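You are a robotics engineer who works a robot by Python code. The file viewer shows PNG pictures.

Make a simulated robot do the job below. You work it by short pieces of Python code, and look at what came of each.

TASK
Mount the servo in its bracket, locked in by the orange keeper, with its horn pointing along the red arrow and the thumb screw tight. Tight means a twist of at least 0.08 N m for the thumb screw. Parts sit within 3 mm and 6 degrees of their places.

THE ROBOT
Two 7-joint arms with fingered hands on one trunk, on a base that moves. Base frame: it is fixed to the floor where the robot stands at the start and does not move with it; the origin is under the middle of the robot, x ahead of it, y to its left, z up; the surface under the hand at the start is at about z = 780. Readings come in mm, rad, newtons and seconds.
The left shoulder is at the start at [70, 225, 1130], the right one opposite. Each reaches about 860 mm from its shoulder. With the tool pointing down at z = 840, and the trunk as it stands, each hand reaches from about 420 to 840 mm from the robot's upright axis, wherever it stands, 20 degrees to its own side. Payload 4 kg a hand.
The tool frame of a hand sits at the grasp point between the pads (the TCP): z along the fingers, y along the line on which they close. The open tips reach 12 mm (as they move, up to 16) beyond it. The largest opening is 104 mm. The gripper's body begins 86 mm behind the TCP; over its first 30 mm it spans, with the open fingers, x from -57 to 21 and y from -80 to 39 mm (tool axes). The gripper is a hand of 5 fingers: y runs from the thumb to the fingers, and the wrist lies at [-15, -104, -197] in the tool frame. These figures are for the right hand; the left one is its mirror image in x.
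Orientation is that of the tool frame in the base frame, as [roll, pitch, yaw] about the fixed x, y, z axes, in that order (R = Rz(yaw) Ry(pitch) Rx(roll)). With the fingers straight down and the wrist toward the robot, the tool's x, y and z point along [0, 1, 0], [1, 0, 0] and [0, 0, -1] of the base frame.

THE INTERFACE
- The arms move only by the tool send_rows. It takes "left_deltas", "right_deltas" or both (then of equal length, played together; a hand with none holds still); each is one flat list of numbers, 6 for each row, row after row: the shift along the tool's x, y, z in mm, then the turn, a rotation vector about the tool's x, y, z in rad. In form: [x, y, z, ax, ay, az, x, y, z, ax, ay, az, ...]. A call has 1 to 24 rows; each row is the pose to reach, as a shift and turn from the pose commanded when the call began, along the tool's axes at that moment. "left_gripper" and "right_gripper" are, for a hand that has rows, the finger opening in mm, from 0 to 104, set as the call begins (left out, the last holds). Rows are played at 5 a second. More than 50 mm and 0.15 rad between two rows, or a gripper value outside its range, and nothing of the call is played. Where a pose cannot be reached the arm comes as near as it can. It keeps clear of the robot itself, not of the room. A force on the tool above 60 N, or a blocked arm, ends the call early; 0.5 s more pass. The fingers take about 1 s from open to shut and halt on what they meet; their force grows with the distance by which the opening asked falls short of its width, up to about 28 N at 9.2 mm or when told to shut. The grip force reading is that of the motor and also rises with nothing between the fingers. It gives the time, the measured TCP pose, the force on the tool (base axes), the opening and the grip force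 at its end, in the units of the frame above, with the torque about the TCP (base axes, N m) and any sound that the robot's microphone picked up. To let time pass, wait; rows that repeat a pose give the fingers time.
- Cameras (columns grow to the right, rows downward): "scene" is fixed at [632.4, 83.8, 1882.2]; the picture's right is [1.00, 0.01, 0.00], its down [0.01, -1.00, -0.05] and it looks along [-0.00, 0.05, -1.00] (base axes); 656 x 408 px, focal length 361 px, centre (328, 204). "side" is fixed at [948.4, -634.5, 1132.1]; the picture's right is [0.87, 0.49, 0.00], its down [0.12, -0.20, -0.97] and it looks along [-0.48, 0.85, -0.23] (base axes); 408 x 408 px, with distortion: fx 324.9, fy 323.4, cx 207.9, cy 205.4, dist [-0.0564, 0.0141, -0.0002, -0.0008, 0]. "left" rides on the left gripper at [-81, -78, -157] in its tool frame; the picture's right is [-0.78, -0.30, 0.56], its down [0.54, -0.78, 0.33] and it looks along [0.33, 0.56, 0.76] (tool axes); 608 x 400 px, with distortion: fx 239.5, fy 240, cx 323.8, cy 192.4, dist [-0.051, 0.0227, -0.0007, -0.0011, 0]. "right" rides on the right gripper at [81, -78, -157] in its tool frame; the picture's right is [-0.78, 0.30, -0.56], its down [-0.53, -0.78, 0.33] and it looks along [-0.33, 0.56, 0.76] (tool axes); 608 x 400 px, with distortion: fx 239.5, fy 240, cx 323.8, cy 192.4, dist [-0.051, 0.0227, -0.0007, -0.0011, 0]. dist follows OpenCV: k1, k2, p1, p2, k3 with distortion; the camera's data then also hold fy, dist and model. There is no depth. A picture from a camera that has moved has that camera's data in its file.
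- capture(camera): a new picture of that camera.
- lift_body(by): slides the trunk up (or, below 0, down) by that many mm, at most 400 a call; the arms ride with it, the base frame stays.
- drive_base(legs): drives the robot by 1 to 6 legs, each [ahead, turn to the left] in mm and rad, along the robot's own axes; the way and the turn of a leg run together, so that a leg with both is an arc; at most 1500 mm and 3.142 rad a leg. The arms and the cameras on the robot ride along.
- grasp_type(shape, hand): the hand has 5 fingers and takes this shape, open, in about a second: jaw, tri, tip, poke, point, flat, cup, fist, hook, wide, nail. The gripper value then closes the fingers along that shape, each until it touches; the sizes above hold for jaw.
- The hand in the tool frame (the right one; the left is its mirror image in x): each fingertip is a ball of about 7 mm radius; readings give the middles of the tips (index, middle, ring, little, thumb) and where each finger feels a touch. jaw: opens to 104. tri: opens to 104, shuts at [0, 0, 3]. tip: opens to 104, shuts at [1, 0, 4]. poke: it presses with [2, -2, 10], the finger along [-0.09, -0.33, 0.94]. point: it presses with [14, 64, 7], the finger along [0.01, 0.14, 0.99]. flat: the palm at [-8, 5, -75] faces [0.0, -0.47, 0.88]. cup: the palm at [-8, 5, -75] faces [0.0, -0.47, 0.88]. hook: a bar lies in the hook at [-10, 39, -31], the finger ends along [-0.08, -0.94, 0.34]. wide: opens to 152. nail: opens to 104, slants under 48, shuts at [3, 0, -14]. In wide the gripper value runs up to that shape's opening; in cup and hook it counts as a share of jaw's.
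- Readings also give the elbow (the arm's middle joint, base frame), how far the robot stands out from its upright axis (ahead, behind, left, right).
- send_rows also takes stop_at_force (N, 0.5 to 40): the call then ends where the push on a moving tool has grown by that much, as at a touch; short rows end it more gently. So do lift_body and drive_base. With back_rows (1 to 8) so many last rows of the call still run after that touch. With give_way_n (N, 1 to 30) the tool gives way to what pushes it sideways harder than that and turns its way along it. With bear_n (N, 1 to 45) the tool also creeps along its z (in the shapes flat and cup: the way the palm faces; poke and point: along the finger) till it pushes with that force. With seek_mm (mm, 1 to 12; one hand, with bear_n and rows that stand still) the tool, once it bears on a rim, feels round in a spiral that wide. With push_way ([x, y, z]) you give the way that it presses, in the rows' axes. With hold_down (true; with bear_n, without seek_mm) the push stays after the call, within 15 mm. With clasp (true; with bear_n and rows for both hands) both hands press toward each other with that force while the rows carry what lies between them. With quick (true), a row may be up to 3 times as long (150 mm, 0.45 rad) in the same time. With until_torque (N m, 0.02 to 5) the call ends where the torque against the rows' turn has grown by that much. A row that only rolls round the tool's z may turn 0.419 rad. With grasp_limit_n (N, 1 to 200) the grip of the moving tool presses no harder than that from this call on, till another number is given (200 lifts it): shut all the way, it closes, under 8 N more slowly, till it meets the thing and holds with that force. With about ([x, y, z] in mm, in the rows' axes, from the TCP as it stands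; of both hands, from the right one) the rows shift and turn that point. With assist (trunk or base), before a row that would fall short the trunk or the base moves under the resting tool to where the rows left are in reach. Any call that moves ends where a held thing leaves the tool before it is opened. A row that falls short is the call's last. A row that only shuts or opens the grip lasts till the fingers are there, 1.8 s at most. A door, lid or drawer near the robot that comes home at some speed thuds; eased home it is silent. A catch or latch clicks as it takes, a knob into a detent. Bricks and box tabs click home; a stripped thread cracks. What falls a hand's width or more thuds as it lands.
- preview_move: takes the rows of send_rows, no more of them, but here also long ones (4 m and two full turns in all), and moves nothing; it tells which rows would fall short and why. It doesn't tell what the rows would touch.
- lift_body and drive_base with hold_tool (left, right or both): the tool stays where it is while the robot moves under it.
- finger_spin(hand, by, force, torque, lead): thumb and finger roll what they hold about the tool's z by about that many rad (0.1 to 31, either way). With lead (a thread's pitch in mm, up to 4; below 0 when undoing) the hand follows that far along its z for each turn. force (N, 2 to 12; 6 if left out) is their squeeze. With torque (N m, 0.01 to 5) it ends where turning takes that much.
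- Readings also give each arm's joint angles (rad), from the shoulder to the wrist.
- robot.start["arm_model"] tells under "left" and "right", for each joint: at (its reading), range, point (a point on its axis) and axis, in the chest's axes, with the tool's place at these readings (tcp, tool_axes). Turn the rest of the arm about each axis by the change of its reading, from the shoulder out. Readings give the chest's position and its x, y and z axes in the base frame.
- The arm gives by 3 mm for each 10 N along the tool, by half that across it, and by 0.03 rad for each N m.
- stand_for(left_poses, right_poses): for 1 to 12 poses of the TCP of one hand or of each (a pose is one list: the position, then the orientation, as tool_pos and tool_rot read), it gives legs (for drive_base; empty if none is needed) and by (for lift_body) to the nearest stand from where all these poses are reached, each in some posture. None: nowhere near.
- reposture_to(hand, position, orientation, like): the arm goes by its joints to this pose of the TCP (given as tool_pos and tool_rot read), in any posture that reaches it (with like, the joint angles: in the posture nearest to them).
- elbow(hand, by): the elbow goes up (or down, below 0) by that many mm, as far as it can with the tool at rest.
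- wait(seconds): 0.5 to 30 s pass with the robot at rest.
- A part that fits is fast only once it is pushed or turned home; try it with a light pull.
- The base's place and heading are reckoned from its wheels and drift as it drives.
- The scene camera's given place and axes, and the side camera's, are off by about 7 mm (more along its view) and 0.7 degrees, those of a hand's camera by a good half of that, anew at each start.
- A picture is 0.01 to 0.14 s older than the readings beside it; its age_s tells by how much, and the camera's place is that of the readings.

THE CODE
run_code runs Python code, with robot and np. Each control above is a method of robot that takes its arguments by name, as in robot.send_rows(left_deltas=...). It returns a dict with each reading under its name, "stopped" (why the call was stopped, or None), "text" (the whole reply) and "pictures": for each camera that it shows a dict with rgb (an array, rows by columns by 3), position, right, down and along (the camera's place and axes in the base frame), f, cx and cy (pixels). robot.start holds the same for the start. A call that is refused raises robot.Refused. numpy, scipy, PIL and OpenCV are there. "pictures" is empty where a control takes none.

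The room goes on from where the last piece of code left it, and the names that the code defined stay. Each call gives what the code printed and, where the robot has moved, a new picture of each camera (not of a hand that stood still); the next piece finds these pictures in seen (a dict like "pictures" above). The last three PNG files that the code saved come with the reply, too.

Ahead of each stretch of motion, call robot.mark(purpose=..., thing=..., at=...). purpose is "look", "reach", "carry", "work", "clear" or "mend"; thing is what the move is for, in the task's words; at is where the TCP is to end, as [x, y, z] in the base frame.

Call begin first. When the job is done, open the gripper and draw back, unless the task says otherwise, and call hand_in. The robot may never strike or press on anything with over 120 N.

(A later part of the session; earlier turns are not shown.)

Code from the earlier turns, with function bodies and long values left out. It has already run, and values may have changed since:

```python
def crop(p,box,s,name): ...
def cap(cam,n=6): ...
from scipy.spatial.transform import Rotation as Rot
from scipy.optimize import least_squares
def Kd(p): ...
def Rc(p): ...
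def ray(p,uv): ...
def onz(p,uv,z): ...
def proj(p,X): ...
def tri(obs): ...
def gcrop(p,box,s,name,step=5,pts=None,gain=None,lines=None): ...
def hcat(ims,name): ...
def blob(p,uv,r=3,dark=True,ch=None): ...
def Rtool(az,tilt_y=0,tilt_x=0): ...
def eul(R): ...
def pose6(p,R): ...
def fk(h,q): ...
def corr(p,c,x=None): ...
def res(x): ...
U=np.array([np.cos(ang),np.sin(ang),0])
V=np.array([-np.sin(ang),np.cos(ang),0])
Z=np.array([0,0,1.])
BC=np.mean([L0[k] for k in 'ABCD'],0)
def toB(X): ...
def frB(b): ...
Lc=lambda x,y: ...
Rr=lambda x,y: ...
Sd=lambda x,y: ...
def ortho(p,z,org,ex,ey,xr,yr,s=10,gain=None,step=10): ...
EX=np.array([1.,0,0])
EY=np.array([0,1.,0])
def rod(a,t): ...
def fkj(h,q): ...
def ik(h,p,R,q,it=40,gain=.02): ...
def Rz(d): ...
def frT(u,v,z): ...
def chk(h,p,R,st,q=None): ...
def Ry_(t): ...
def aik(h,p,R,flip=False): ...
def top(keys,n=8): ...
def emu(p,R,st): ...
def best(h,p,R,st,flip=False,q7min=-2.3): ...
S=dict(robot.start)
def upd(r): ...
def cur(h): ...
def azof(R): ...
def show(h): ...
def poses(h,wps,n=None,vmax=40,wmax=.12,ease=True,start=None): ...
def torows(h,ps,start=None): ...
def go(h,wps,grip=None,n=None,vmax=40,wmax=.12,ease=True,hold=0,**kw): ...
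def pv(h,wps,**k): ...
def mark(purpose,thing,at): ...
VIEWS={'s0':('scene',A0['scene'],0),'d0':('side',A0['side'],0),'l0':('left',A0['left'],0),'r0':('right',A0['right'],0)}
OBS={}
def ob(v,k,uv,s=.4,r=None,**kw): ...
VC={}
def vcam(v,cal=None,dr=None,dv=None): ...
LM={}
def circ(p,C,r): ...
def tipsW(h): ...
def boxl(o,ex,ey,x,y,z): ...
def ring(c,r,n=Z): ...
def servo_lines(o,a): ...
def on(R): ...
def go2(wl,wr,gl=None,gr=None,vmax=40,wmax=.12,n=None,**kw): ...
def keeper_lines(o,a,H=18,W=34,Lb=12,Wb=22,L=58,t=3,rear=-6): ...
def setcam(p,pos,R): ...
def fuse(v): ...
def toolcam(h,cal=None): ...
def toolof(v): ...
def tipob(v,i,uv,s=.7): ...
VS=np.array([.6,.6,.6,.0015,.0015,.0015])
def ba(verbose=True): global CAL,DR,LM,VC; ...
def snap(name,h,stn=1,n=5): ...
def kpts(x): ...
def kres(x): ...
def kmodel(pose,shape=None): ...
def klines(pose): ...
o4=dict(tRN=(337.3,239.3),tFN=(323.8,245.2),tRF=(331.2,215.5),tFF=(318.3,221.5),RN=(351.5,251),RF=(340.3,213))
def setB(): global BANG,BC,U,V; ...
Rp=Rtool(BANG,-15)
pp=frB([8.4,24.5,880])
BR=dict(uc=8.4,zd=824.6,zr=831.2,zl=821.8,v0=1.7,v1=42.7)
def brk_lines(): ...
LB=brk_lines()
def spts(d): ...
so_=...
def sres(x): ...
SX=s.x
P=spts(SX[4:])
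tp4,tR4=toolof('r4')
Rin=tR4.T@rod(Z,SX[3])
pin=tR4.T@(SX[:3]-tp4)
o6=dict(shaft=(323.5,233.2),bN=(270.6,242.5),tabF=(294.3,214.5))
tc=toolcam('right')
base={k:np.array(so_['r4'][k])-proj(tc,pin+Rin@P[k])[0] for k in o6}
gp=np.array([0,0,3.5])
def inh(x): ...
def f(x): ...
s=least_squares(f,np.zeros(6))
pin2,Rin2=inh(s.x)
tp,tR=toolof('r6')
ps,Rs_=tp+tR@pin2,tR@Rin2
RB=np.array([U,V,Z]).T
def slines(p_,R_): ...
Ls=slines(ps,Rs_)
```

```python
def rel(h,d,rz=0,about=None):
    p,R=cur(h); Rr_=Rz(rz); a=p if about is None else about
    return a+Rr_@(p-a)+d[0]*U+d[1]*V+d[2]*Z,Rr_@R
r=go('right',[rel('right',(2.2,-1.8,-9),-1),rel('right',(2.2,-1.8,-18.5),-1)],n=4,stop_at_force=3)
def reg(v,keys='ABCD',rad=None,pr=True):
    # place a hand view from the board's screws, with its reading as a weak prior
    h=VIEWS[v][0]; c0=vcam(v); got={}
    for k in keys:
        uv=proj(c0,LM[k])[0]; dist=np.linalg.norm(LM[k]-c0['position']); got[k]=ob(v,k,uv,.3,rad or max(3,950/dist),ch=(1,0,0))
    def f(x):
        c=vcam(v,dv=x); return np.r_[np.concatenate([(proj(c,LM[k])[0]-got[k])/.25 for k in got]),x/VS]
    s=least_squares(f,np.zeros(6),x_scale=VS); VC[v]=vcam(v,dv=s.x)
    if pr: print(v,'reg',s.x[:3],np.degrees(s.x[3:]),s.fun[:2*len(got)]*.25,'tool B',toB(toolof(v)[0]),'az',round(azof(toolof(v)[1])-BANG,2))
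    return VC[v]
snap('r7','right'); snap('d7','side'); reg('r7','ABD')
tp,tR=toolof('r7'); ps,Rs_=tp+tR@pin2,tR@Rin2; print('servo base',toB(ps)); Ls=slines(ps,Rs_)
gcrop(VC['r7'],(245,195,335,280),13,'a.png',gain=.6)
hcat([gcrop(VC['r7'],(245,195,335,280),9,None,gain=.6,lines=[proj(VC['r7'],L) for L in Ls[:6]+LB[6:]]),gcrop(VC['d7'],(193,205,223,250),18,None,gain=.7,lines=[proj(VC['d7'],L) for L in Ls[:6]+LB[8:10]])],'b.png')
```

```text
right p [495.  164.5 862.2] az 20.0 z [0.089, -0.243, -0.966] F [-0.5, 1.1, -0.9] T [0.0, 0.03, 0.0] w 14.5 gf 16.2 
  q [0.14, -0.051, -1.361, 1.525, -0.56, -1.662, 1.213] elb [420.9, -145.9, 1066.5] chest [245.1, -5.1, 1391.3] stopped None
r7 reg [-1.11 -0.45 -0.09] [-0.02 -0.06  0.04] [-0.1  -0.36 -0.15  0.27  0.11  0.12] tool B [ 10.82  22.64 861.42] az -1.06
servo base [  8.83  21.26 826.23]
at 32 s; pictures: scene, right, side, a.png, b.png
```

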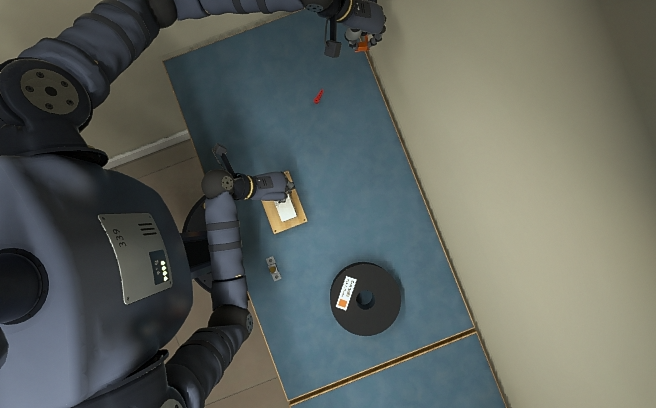

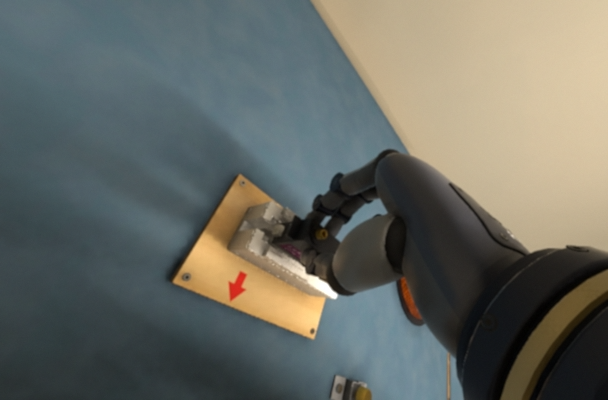

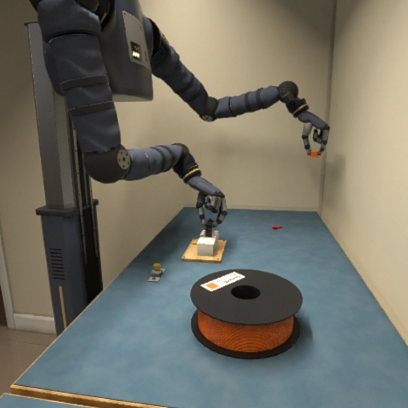

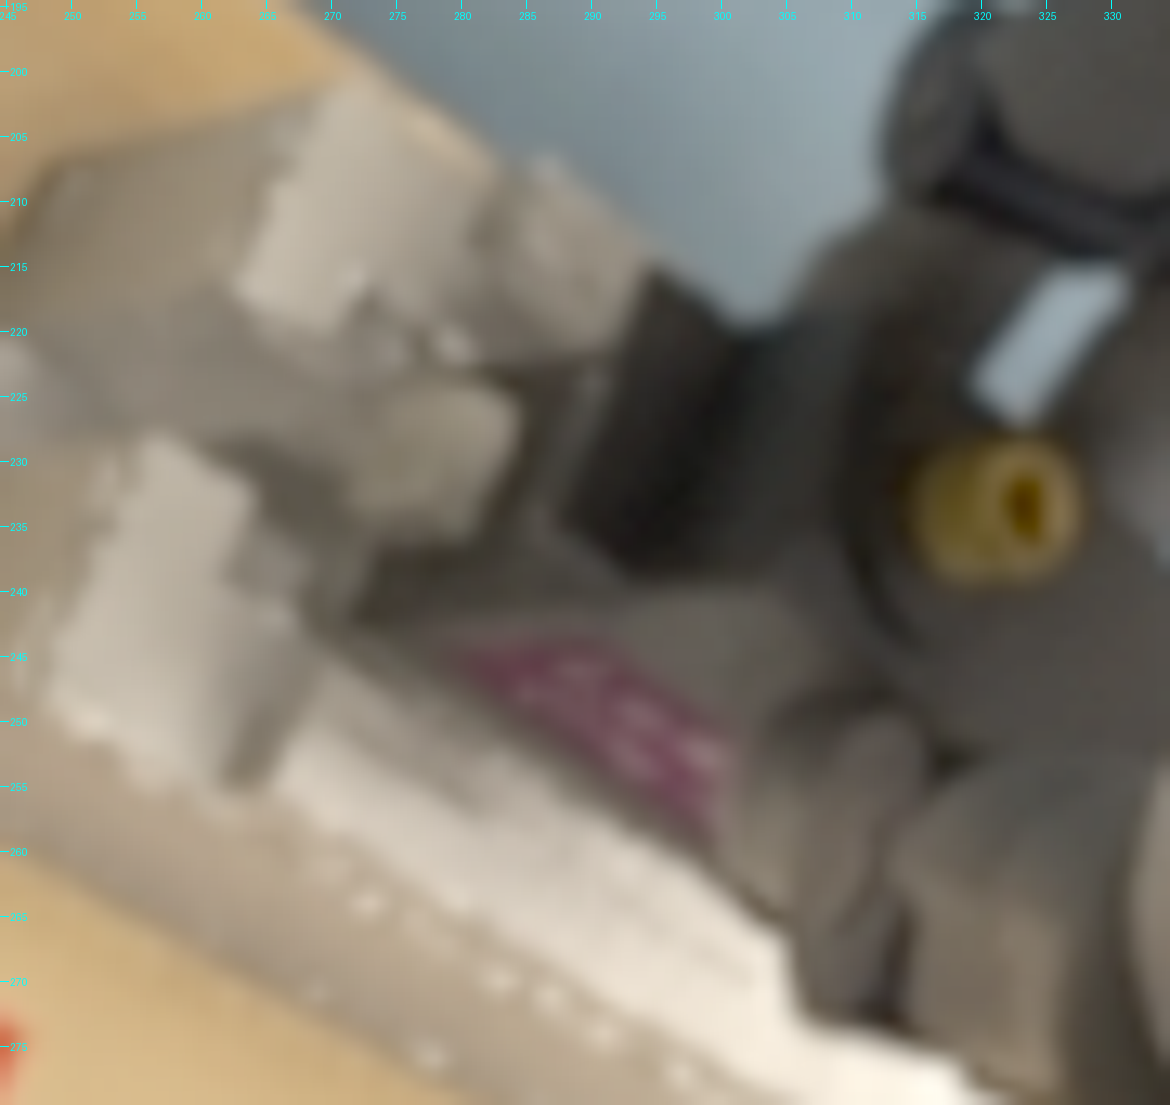

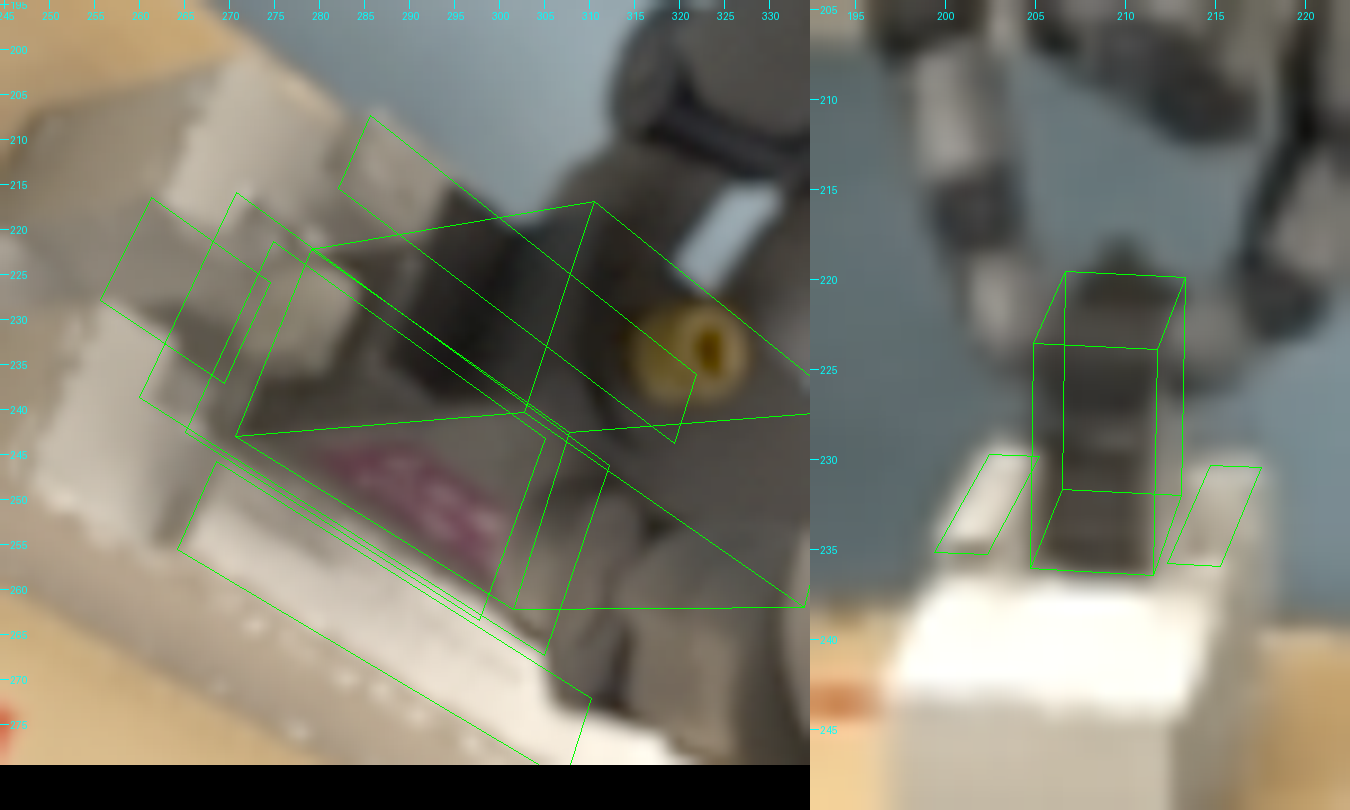

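```python
r=go('right',[rel('right',(-0.3,0.9,-1.5)),rel('right',(-0.3,0.9,-17))],n=6,ease=False,stop_at_force=3)
print(S.get('right_touch'),[l for l in r['text'].split('\n') if 'sound' in l or 'heard' in l])
snap('r8','right'); reg('r8','ABD')
tp,tR=toolof('r8'); ps,Rs_=tp+tR@pin2,tR@Rin2; print('servo base',toB(ps)); Ls=slines(ps,Rs_)
gcrop(VC['r8'],(250,190,345,280),12,'a.png',gain=.6,pts=list(o6.values()))
```

```text
right p [494.4 165.9 859.9] az 20.0 z [0.089, -0.243, -0.966] F [-0.6, -0.3, -0.8] T [-0.01, 0.03, -0.01] w 14.9 gf 15.9 
  q [0.155, -0.052, -1.379, 1.515, -0.543, -1.667, 1.23] elb [424.4, -143.2, 1068.0] chest [245.1, -5.3, 1389.5] stopped stopped in row 2 (right hand): the force on the tool changed by as much as was asked; the commanded pose now lies on the row's line, as far along as the tool got
[[9.2, 8.9, 3.7], [-9.9, 8.4, 3.0], None, None, [0.0, -10.8, 3.3]] []
r8 reg [-0.11  0.24 -0.44] [-0.05 -0.    0.05] [-0.17 -0.01  0.23  0.01 -0.03  0.06] tool B [ 10.56  24.15 860.61] az -1.13
servo base [  8.54  22.72 825.42]
at 33 s; pictures: scene, side, a.png
```

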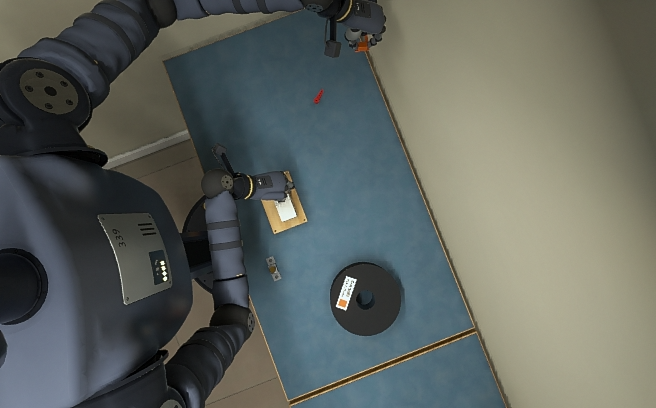

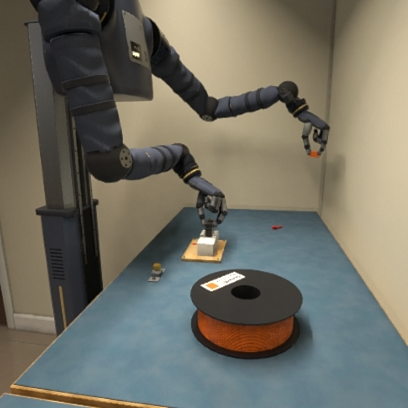

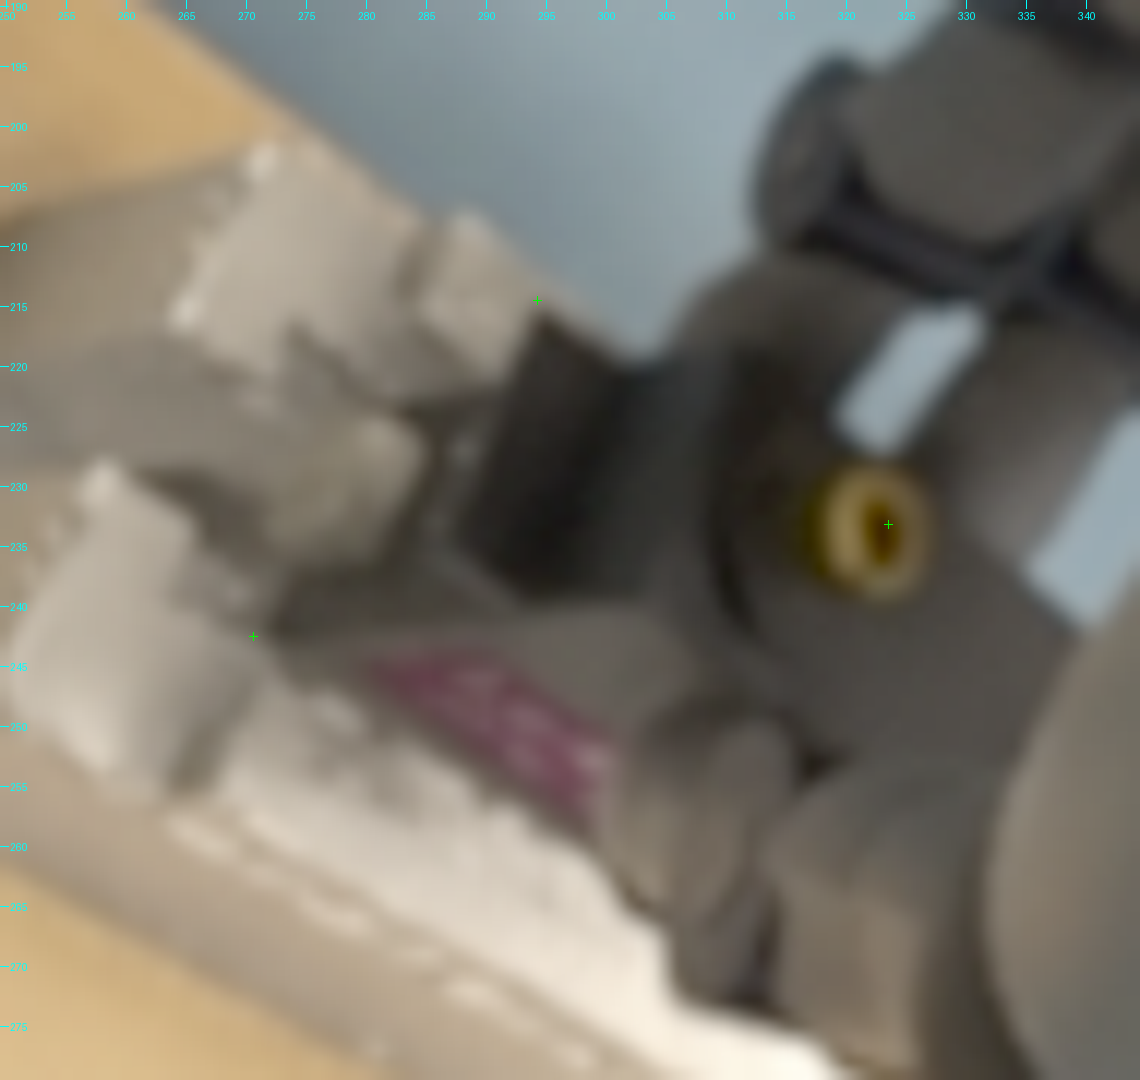

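```python
snap('d8','side',n=10)
o8=dict(shaft=(322.5,233.9),bN=(271.4,242.6),tabF=(294.1,215.0))
def fitin(o,dray=0):
    def f(x):
        p_,R_=inh(x); return np.r_[np.concatenate([(proj(tc,p_+R_@P[k])[0]+base[k]-o[k])/.4 for k in o]),x[:3]/[.7,1.2,.7],x[3:]/.03]
    s=least_squares(f,np.zeros(6)); print(s.x[:3],np.degrees(s.x[3:])); return inh(s.x)
pin3,Rin3=fitin(o8); ps,Rs_=tp+tR@pin3,tR@Rin3; print(toB(ps),np.round(RB.T@Rs_,3).tolist()); Ls=slines(ps,Rs_)
hcat([gcrop(VC['d8'],(196,212,222,246),24,None,gain=.6,lines=[proj(VC['d8'],L) for L in Ls+LB[8:10]]),gcrop(VC['d8'],(196,212,222,246),24,None,gain=.6)],'b.png')
print(VC['d6']['rgb'][208:234,206:211].mean(2).round().astype(int).T)
for v in ['r6']:
    tp6,tR6=toolof(v); f6=lambda q:proj(VC['d6'],tp6+tR6@(pin2+Rin2@np.array(q)))[0]
    print('base edge',f6([19.6,0,0]),'top edge',f6([19.6,0,38.35]),'shaft',f6(P['shaft']),'tab',f6([26.8,0,24.85]),f6([26.8,0,27.35]))
```

```text
[-0.03 -1.29  0.44] [-0.58 -0.44 -0.37]
[  9.09  21.62 825.3 ] [[0.025, 1.0, -0.007], [-1.0, 0.025, 0.009], [0.009, 0.006, 1.0]]
[[ 82  78  82  83  83  68  47  47  48  37  30  28  27  38  34  25  33  35  37  39  37  42  93 149 148 139]
 [ 81  78  82  84  81  51  28  42  47  37  30  28  28  38  34  25  35  36  38  40  39  44  87 132 130  99]
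 [ 82  79  81  71  60  43  25  40  45  38  32  28  27  38  35  26  36  37  38  41  41  41  75 126 119  88]
 [ 81  79  81  58  32  21  24  39  44  37  31  28  28  43  37  26  34  37  38  40  41  42  63  97  95  94]
 [ 80  77  81  71  48  27  20  35  43  37  29  28  34  50  40  31  36  39  41  43  44  45  58  86  90  93]]
base edge [207.51 229.17] top edge [207.6  216.52] shaft [208.71 210.95] tab [207.29 221.74] [207.3  220.91]
at 33 s; pictures: b.png
```

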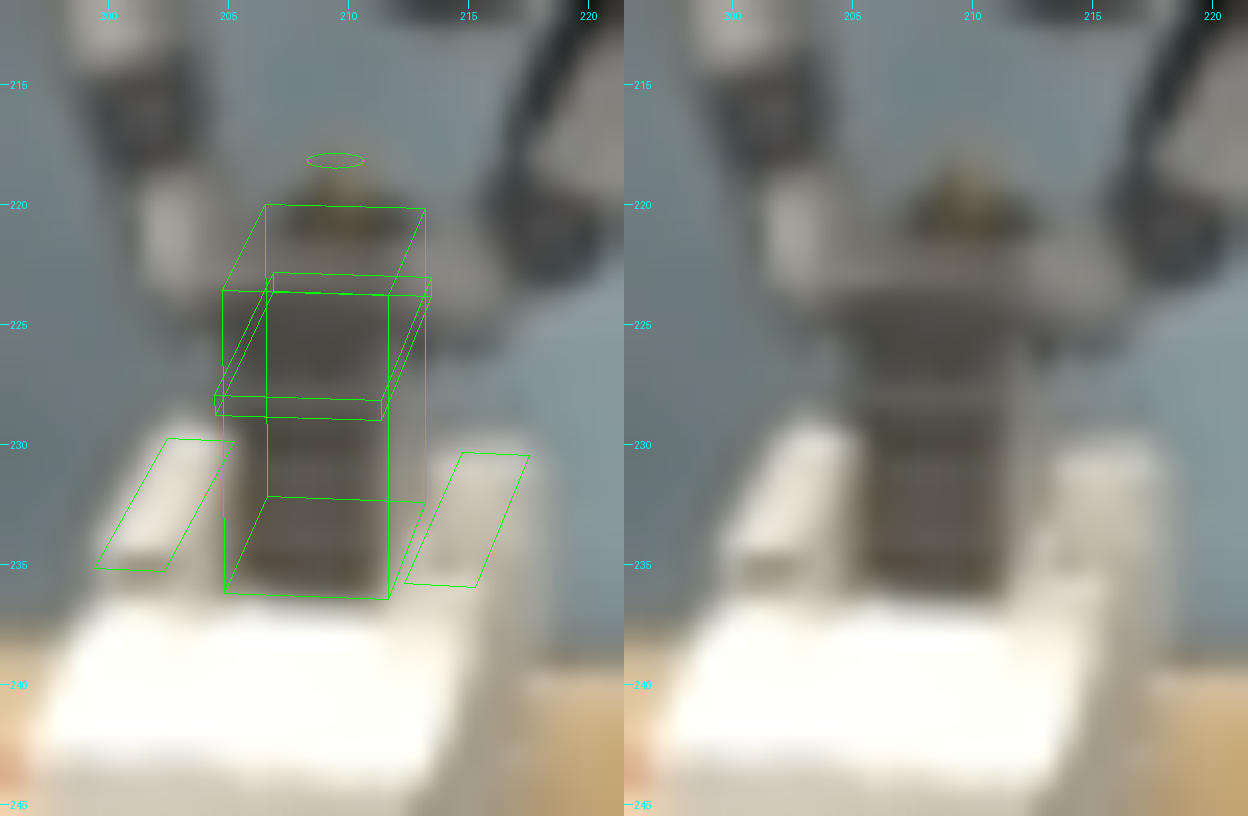

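```python
r=go('right',[rel('right',(-0.9,1.2,0),-.7),rel('right',(-0.9,1.2,-1),-.7),rel('right',(-0.9,1.2,-15.5),-.7)],n=8,ease=False,stop_at_force=3,wmax=.004)
print(S.get('right_touch'))
snap('r9','right'); reg('r9','ABD')
tp,tR=toolof('r9'); ps,Rs_=tp+tR@pin3,tR@Rin3; print('servo base',toB(ps)); Ls=slines(ps,Rs_)
gcrop(VC['r9'],(250,190,345,280),12,'a.png',gain=.6,pts=list(o8.values()))
```

```text
right p [491.5 167.2 847. ] az 19.3 z [0.087, -0.242, -0.966] F [0.0, -0.9, 0.8] T [0.02, -0.05, 0.01] w 14.7 gf 15.8 
  q [0.227, -0.052, -1.468, 1.461, -0.457, -1.676, 1.335] elb [446.0, -135.7, 1070.3] chest [245.2, -5.3, 1389.4] stopped stopped in row 8 (right hand): the force on the tool changed by as much as was asked; the commanded pose now lies on the row's line, as far along as the tool got
[[8.8, 9.2, 4.1], [-8.4, 9.0, 3.2], None, None, [0.2, -10.7, 2.6]]
r9 reg [ 0.03 -0.6   0.28] [ 0.02  0.03 -0.  ] [-0.05 -0.23 -0.07  0.17  0.16  0.03] tool B [  9.88  26.01 847.39] az -1.57
servo base [  8.5   23.51 812.07]
at 36 s; pictures: scene, right, side, a.png
```

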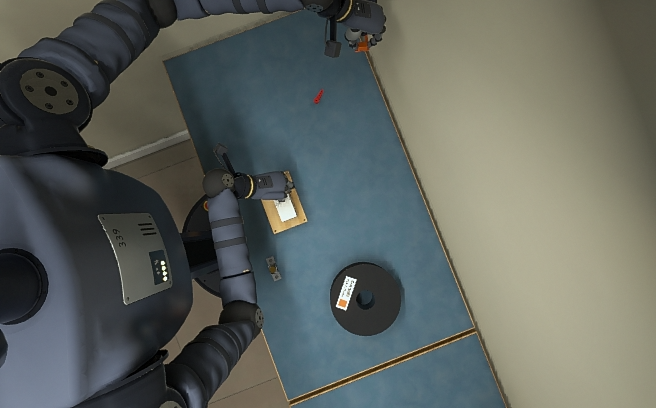

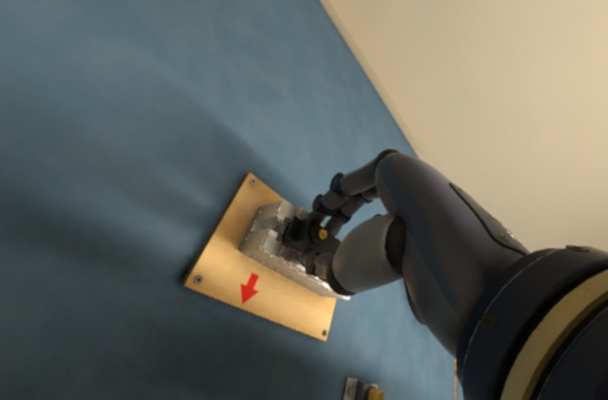

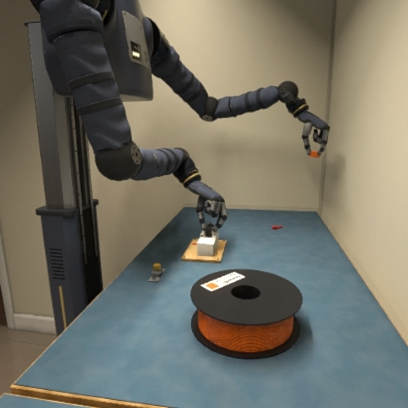

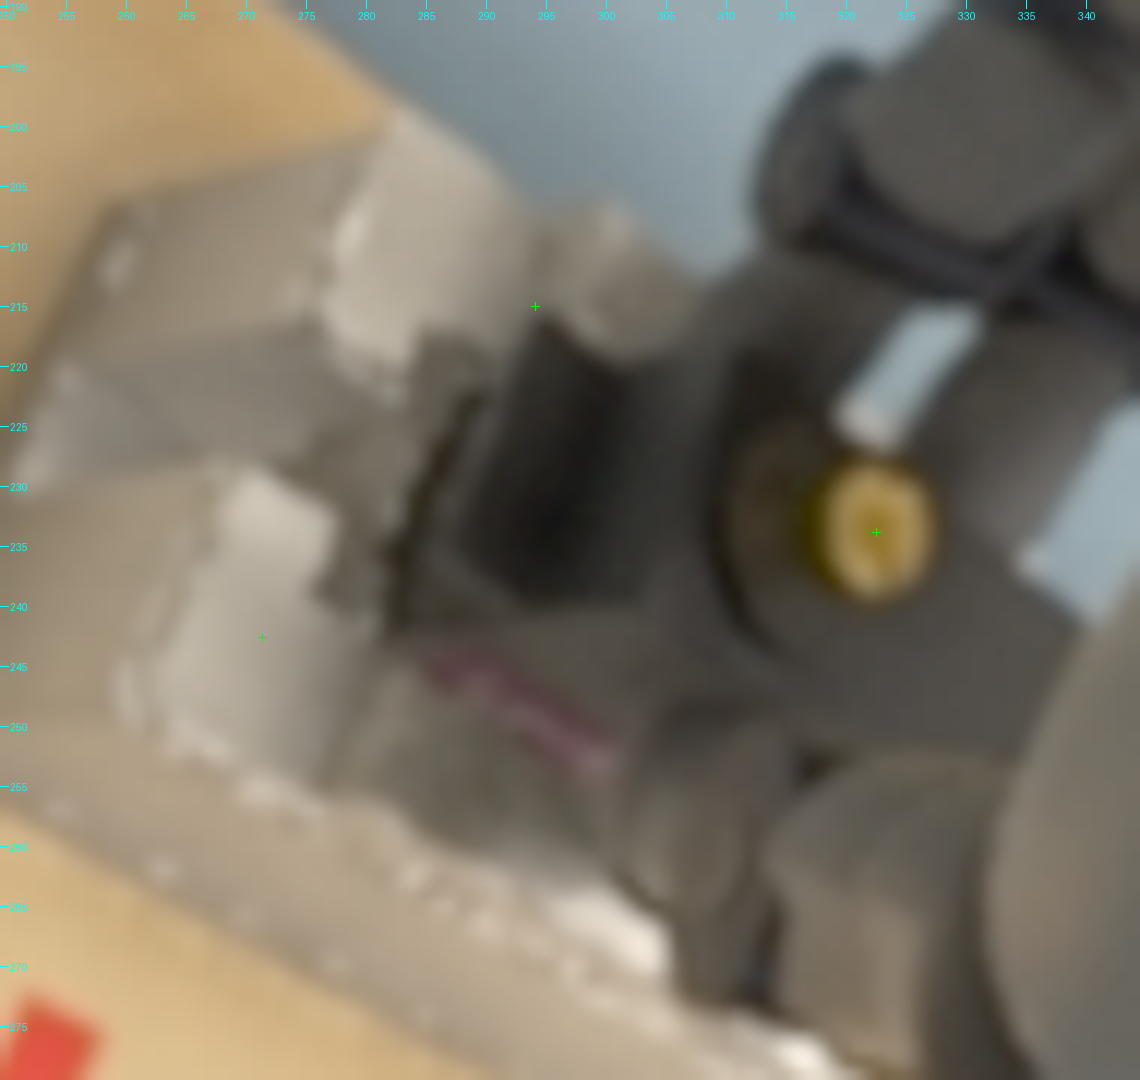

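```python
mark('clear','servo',cur('right')[0]+[0,0,3])
r=go('right',[rel('right',(0,0,3))],n=3,grip=32,ease=False); print(r['text'][-300:])
snap('r10','right'); reg('r10','ABD'); snap('d10','side',n=8)
Rseat=RB@np.array([[0,1,0],[-1,0,0],[0,0,1.]]); pseat=frB([8.4,22.2,BR['zl']-25.3]); Ls=slines(pseat,Rseat)
gcrop(VC['r10'],(250,190,345,280),12,'a.png',gain=.6)
hcat([gcrop(VC['r10'],(255,195,340,275),9,None,gain=.6,lines=[proj(VC['r10'],L) for L in Ls[1:2]+Ls[7:8]+Ls[-1:]]),gcrop(VC['d10'],(196,212,222,246),20,None,gain=.6,lines=[proj(VC['d10'],L) for L in Ls[1:2]+Ls[-1:]])],'b.png')
```

```text
right p [490.9 169.7 849.7] az 19.4 z [0.085, -0.243, -0.966] F [-0.2, 0.3, 0.1] T [0.01, 0.0, 0.0] w 29.5 gf 0.0 
  q [0.227, -0.052, -1.468, 1.47, -0.457, -1.682, 1.332] elb [446.0, -135.7, 1070.3] chest [245.2, -5.1, 1389.4] stopped None
a turn about the tool's z of: [0.175, -2.967]
trunk travel left (down, up): [-886.0, 54.0]
robot x, y, heading: [248.4, -2.1, 0.325]
stands out: [649.0, 270.0, 537.0, 308.0]
chest position: [245.2, -5.1, 1389.4]
chest axes: [[0.9464, 0.323, -0.0001], [-0.323, 0.9464, -0.0002], [0.0001, 0.0002, 1.0]]
r10 reg [ 0.81 -0.01  0.23] [-0.03  0.1  -0.03] [-0.06 -0.17  0.04  0.18  0.2   0.04] tool B [  9.25  26.77 849.93] az -1.63
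at 37 s; pictures: scene, right, side, a.png, b.png
```

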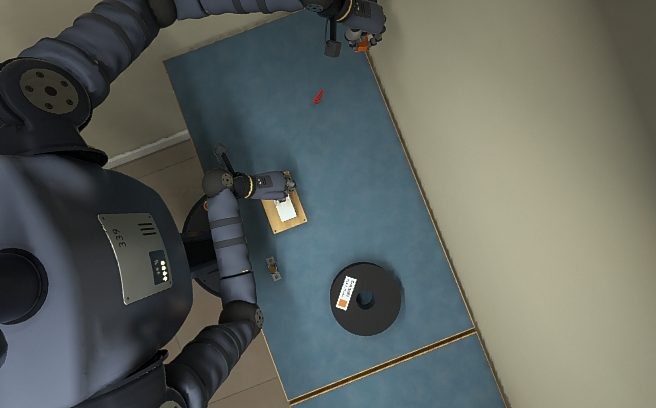

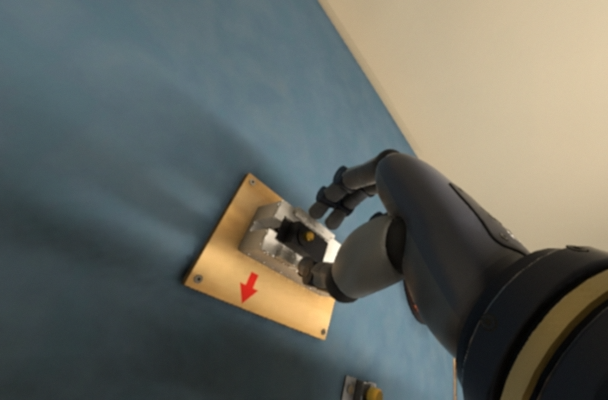

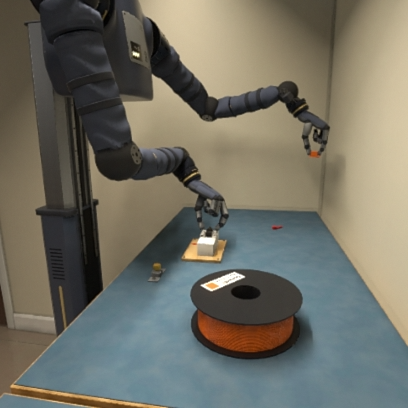

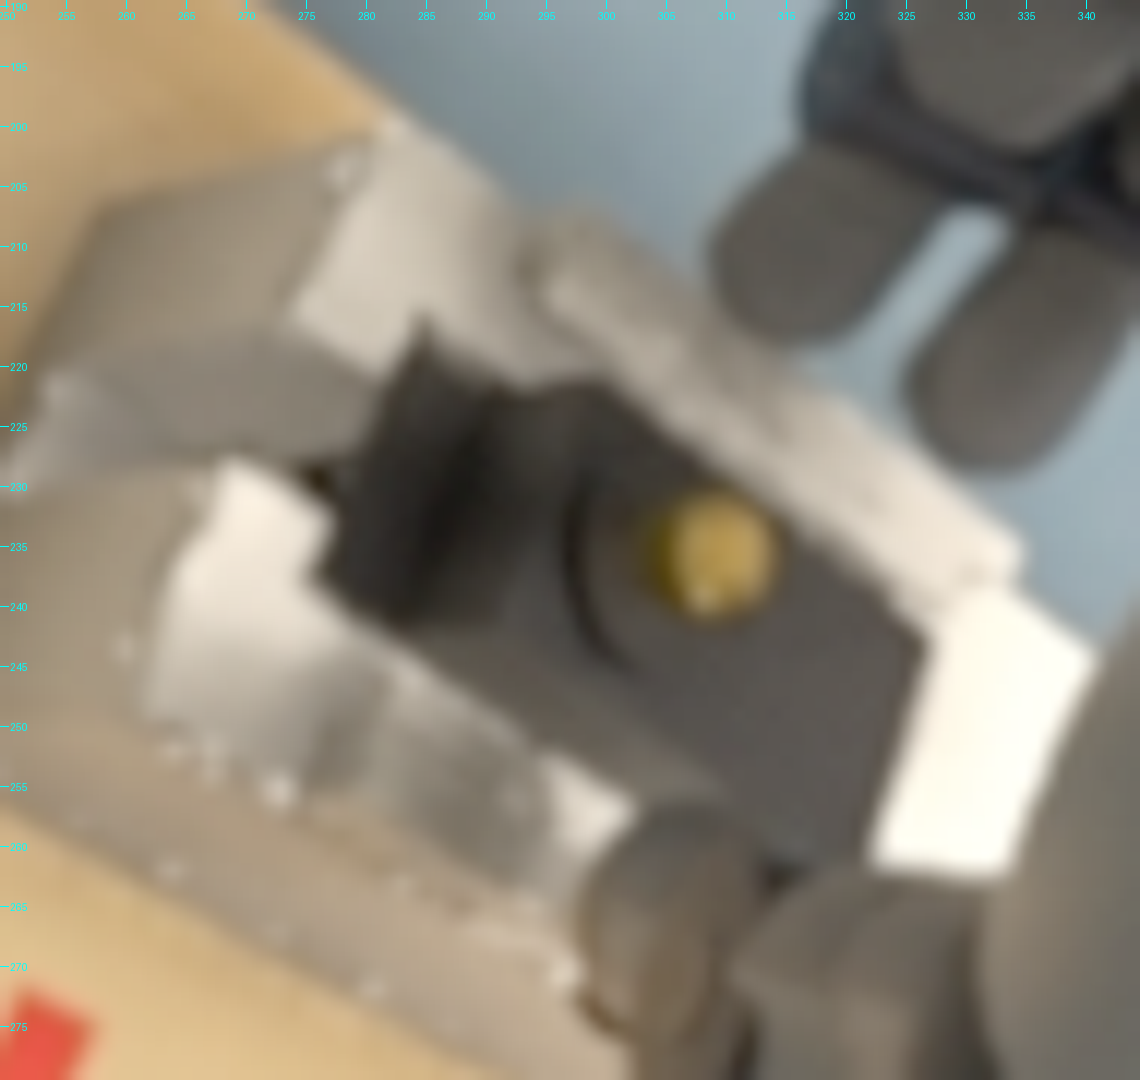

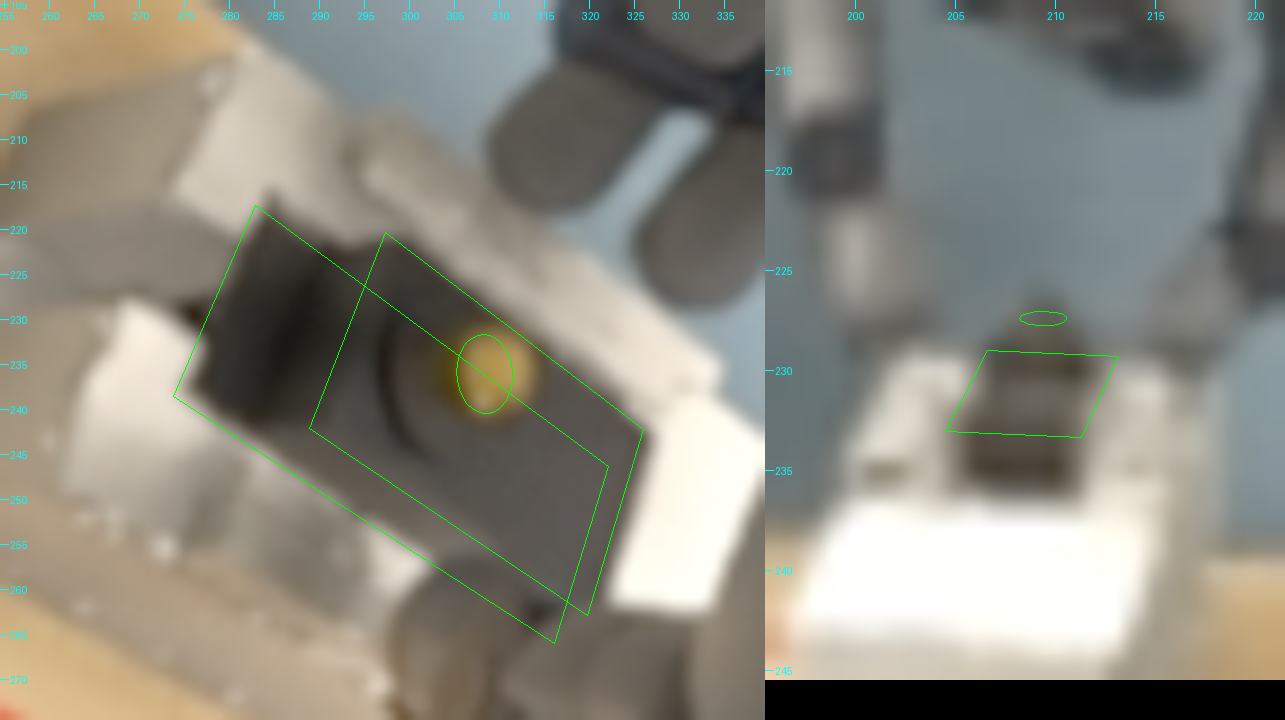

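```python
mark('work','servo',frB([8.4,14,846]))
r=go('right',[rel('right',(-0.8,-12.5,1.5))],n=2,ease=False,grip=24)
r=go('right',[rel('right',(0,0,-12))],n=6,ease=False,grip=4,stop_at_force=9); print(r['text'][r['text'].find('right_tool_pos'):])
snap('r11','right'); reg('r11','ABD')
gcrop(VC['r11'],(240,180,335,270),12,'a.png',gain=.6,lines=[proj(VC['r11'],L) for L in Ls[7:8]+Ls[-1:]])
```

```text
right p [496.2 156.1 850.9] az 19.4 z [0.085, -0.243, -0.966] F [0.0, -0.4, 0.4] T [-0.01, -0.03, 0.0] w 22.9 gf 0.0 
  q [0.223, -0.014, -1.463, 1.517, -0.457, -1.688, 1.323] elb [448.3, -148.0, 1071.1] chest [245.2, -5.2, 1389.4] stopped None
right p [495.8 157.6 846.6] az 19.3 z [0.086, -0.242, -0.966] F [1.0, 0.5, 3.7] T [0.0, -0.02, -0.04] w 6.1 gf 4.7 
  q [0.22, -0.017, -1.459, 1.503, -0.463, -1.676, 1.326] elb [448.7, -148.1, 1069.5] chest [245.0, -5.2, 1389.3] stopped stopped in row 6 (right hand): the force on the tool changed by as much as was asked; the commanded pose now lies on the row's line, as far along as the tool got
right_tool_pos: [495.8, 157.6, 846.6]
right_tool_rot: [3.14, 0.26, 1.907]
right_contact_force: [1.0, 0.5, 3.7]
right_torque: [0.0, -0.02, -0.04]
right_gripper_width: 6.1
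right_gripper_force: 4.7
right_shape: tri
right_fingertips: [[9.1, 10.7, 3.8], [-8.8, 7.2, 2.9], [-24.7, -6.5, -60.0], [-35.3, -7.6, -65.8], [0.1, -9.2, 2.5]]
right_touch: [[10.2, 10.0, 7.9], -, -, -, [-0.6, -10.7, 11.8]]
right_joint angles: [0.22, -0.017, -1.459, 1.503, -0.463, -1.676, 1.326]
right_elbow: [448.7, -148.1, 1069.5]
right joints allow a turn about the tool's z of: [0.175, -3.142]
trunk travel left (down, up): [-886.0, 54.0]
robot x, y, heading: [248.4, -2.1, 0.325]
stands out: [649.0, 270.0, 537.0, 308.0]
chest position: [245.0, -5.2, 1389.3]
chest axes: [[0.9464, 0.3229, 0.0001], [-0.3229, 0.9464, -0.0002], [-0.0002, 0.0001, 1.0]]
stopped in row 6 (right hand): the force on the tool changed by as much as was asked; the commanded pose now lies on the row's line, as far along as the tool got
r11 reg [ 0.92 -0.56 -0.32] [-0.01  0.1   0.01] [-0.17 -0.15  0.18  0.01  0.22  0.1 ] tool B [  9.87  14.53 847.68] az -1.72
at 40 s; pictures: scene, right, side, a.png
```

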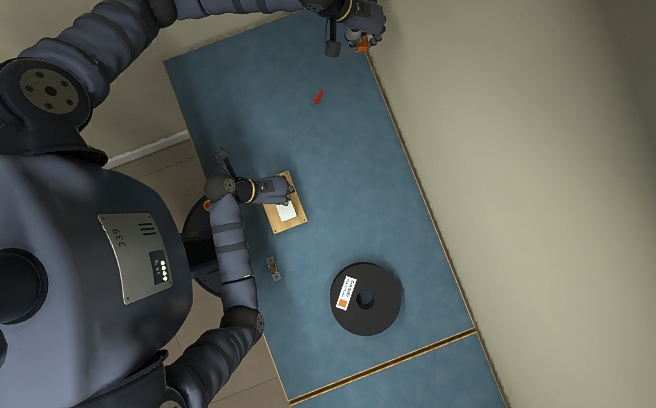

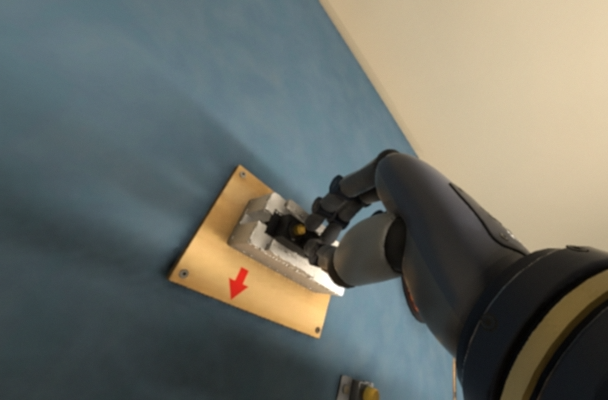

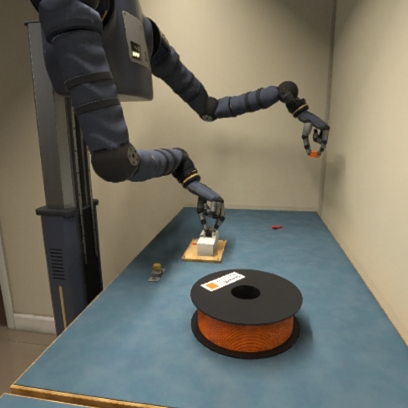

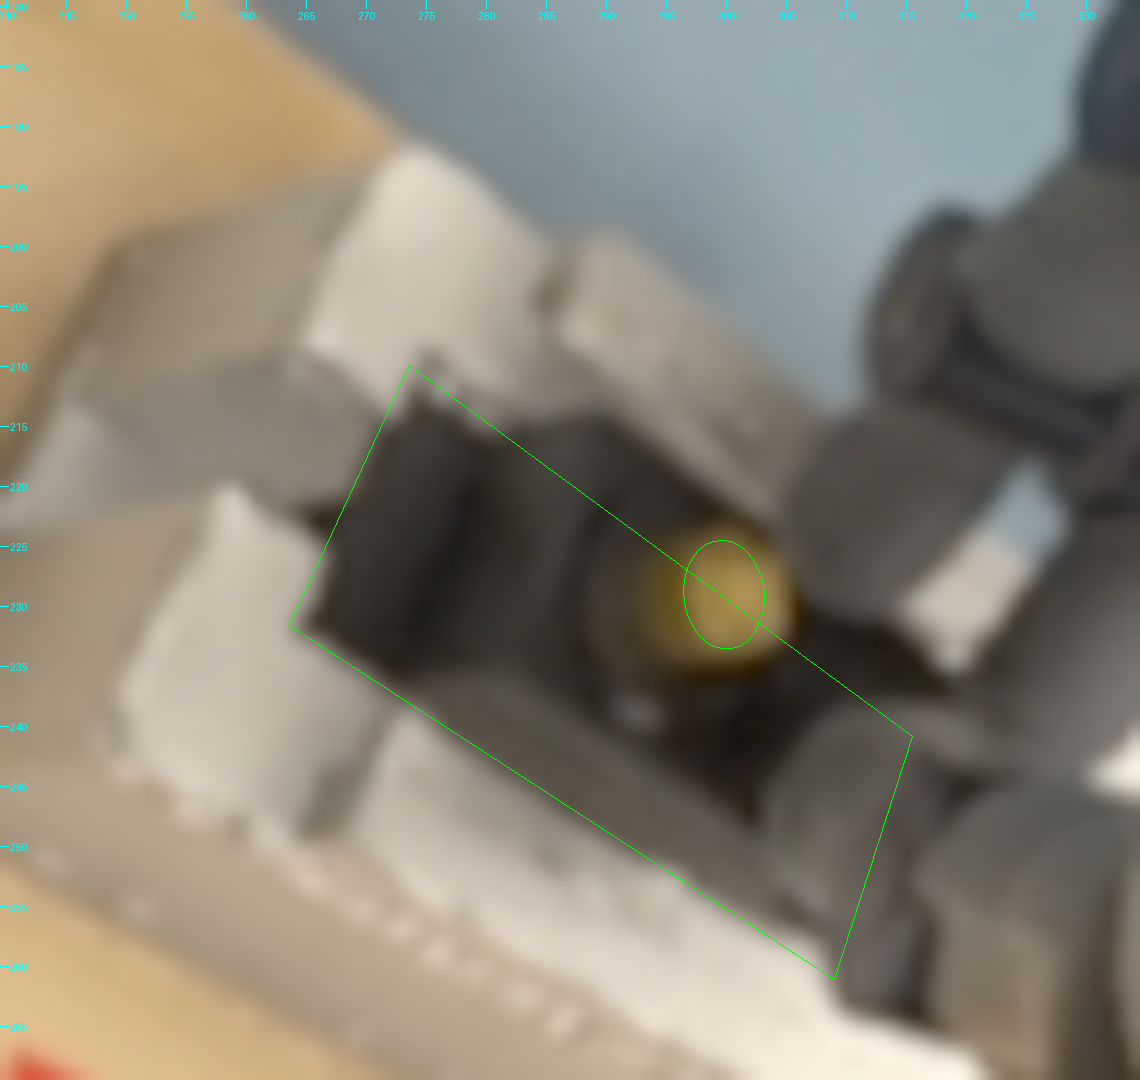

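```python
snap('l5','left',n=8); snap('d11','side',n=8); snap('s11','scene',n=8)
hcat([gcrop(VC['l4'],(300,205,358,260),11,None,gain=.8,pts=list(o4.values())),gcrop(VC['l5'],(300,205,358,260),11,None,gain=.8,pts=list(o4.values()))],'a.png')
hcat([gcrop(VC['d11'],(298,135,332,165),18,None,gain=.8),gcrop(VC['s11'],(342,22,382,58),16,None,gain=.7)],'b.png')
print(S['left_fingertips'],S['left_touch'],S['left_gripper_width'])
```

```text
[[-1.1, 13.4, 4.9], [9.4, -2.6, -59.4], [24.6, -4.3, -65.8], [36.1, -6.6, -70.4], [-0.6, -18.8, 2.8]] [[-1.3, 9.5, 3.4], None, None, None, [-1.4, -12.2, 2.7]] 13.7
at 40 s; pictures: a.png, b.png
```

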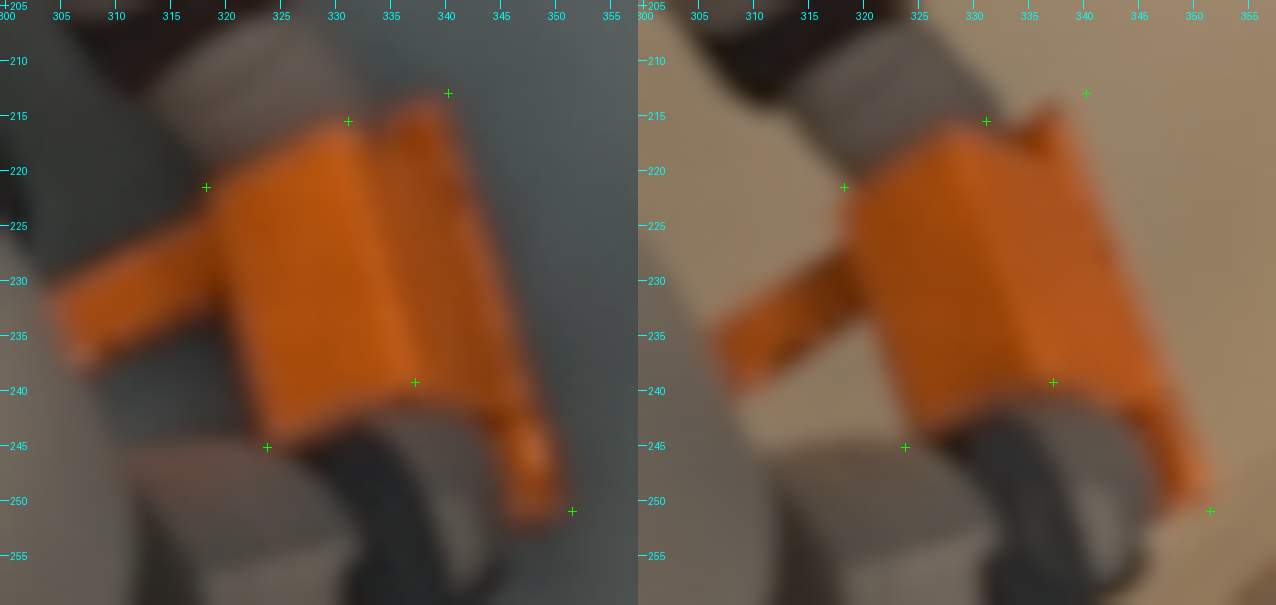

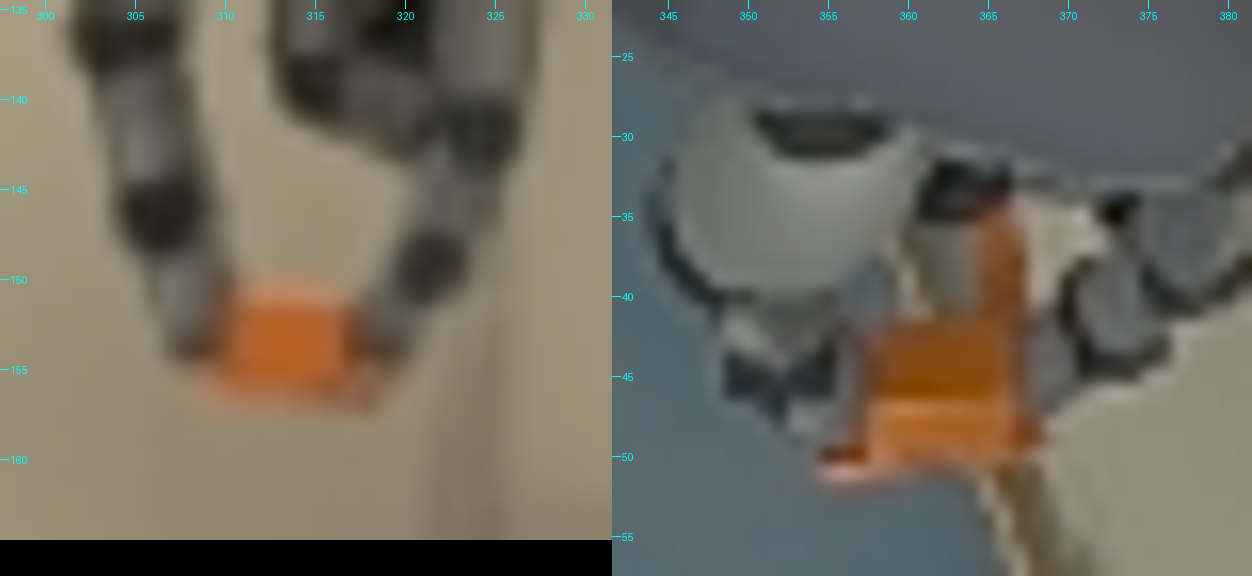

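```python
def linedist(c,A,B,uv):
    a,b=proj(c,[A,B]); d=(b-a)/np.linalg.norm(b-a); e=np.array(uv)-a; return e[0]*d[1]-e[1]*d[0]
tcl=toolcam('left')
RK0=np.array([[0,1,0],[1,0,0],[0,0,-1.]])   # keeper axes in the tool frame: x->tool y, y->tool x
def kpose(x):
    R=Rot.from_rotvec(x[3:]).as_matrix()@RK0; return np.r_[x[:3]-R@np.array([0,0,13.5]),Rot.from_matrix(R).as_rotvec()]
def kfit(pts,outer,inner,prior_y=-1.4,w=.5):
    def f(x):
        g,K=kmodel(kpose(x)); r=[(proj(tcl,K[k])[0]-uv)/w for k,uv in pts.items()]
        r.append([linedist(tcl,g(17,10,3),g(17,40,3),uv)/.4 for uv in outer]); r.append([linedist(tcl,g(10.5,10,0),g(10.5,40,0),uv)/.4 for uv in inner])
        r.append([(x[1]-prior_y)/.4,(x[2]-3.5)/2]); return np.concatenate(r)
    s=least_squares(f,np.array([-1,-1.4,3.5,0,0,0])); print('block pt in tool',s.x[:3],'rot',np.degrees(s.x[3:]),'cost',s.cost); return s.x
x4=kfit(o4,[(304,231),(317,223.3)],[(307.5,238.8),(320,232.3)],-2.5)
o5=dict(tRF=(328.7,215.3),tFF=(317.4,223),tFN=(324.3,245),tRN=(335.7,239),RF=(338.4,213.2),RN=(352.6,249.5))
x5=kfit(o5,[(305.5,235.3),(317.5,227.3)],[(308.5,241.5),(320,233)])
Lk=klines(kpose(x5)); tp,tR=toolof('l5'); Lw=[L@tR.T+tp for L in Lk]
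hcat([gcrop(VC['l5'],(300,205,358,260),11,None,gain=.8,lines=[proj(tcl,L) for L in Lk]),gcrop(VC['d11'],(300,140,328,165),18,None,gain=.8,lines=[proj(VC['d11'],L) for L in Lw])],'a.png')
```

```text
block pt in tool [-2.24 -2.44  1.8 ] rot [1.35 0.82 4.51] cost 9.154336376622133
block pt in tool [-0.64 -1.32  3.53] rot [ 2.28 -3.87  0.33] cost 10.684890907035474
at 40 s; pictures: a.png
```

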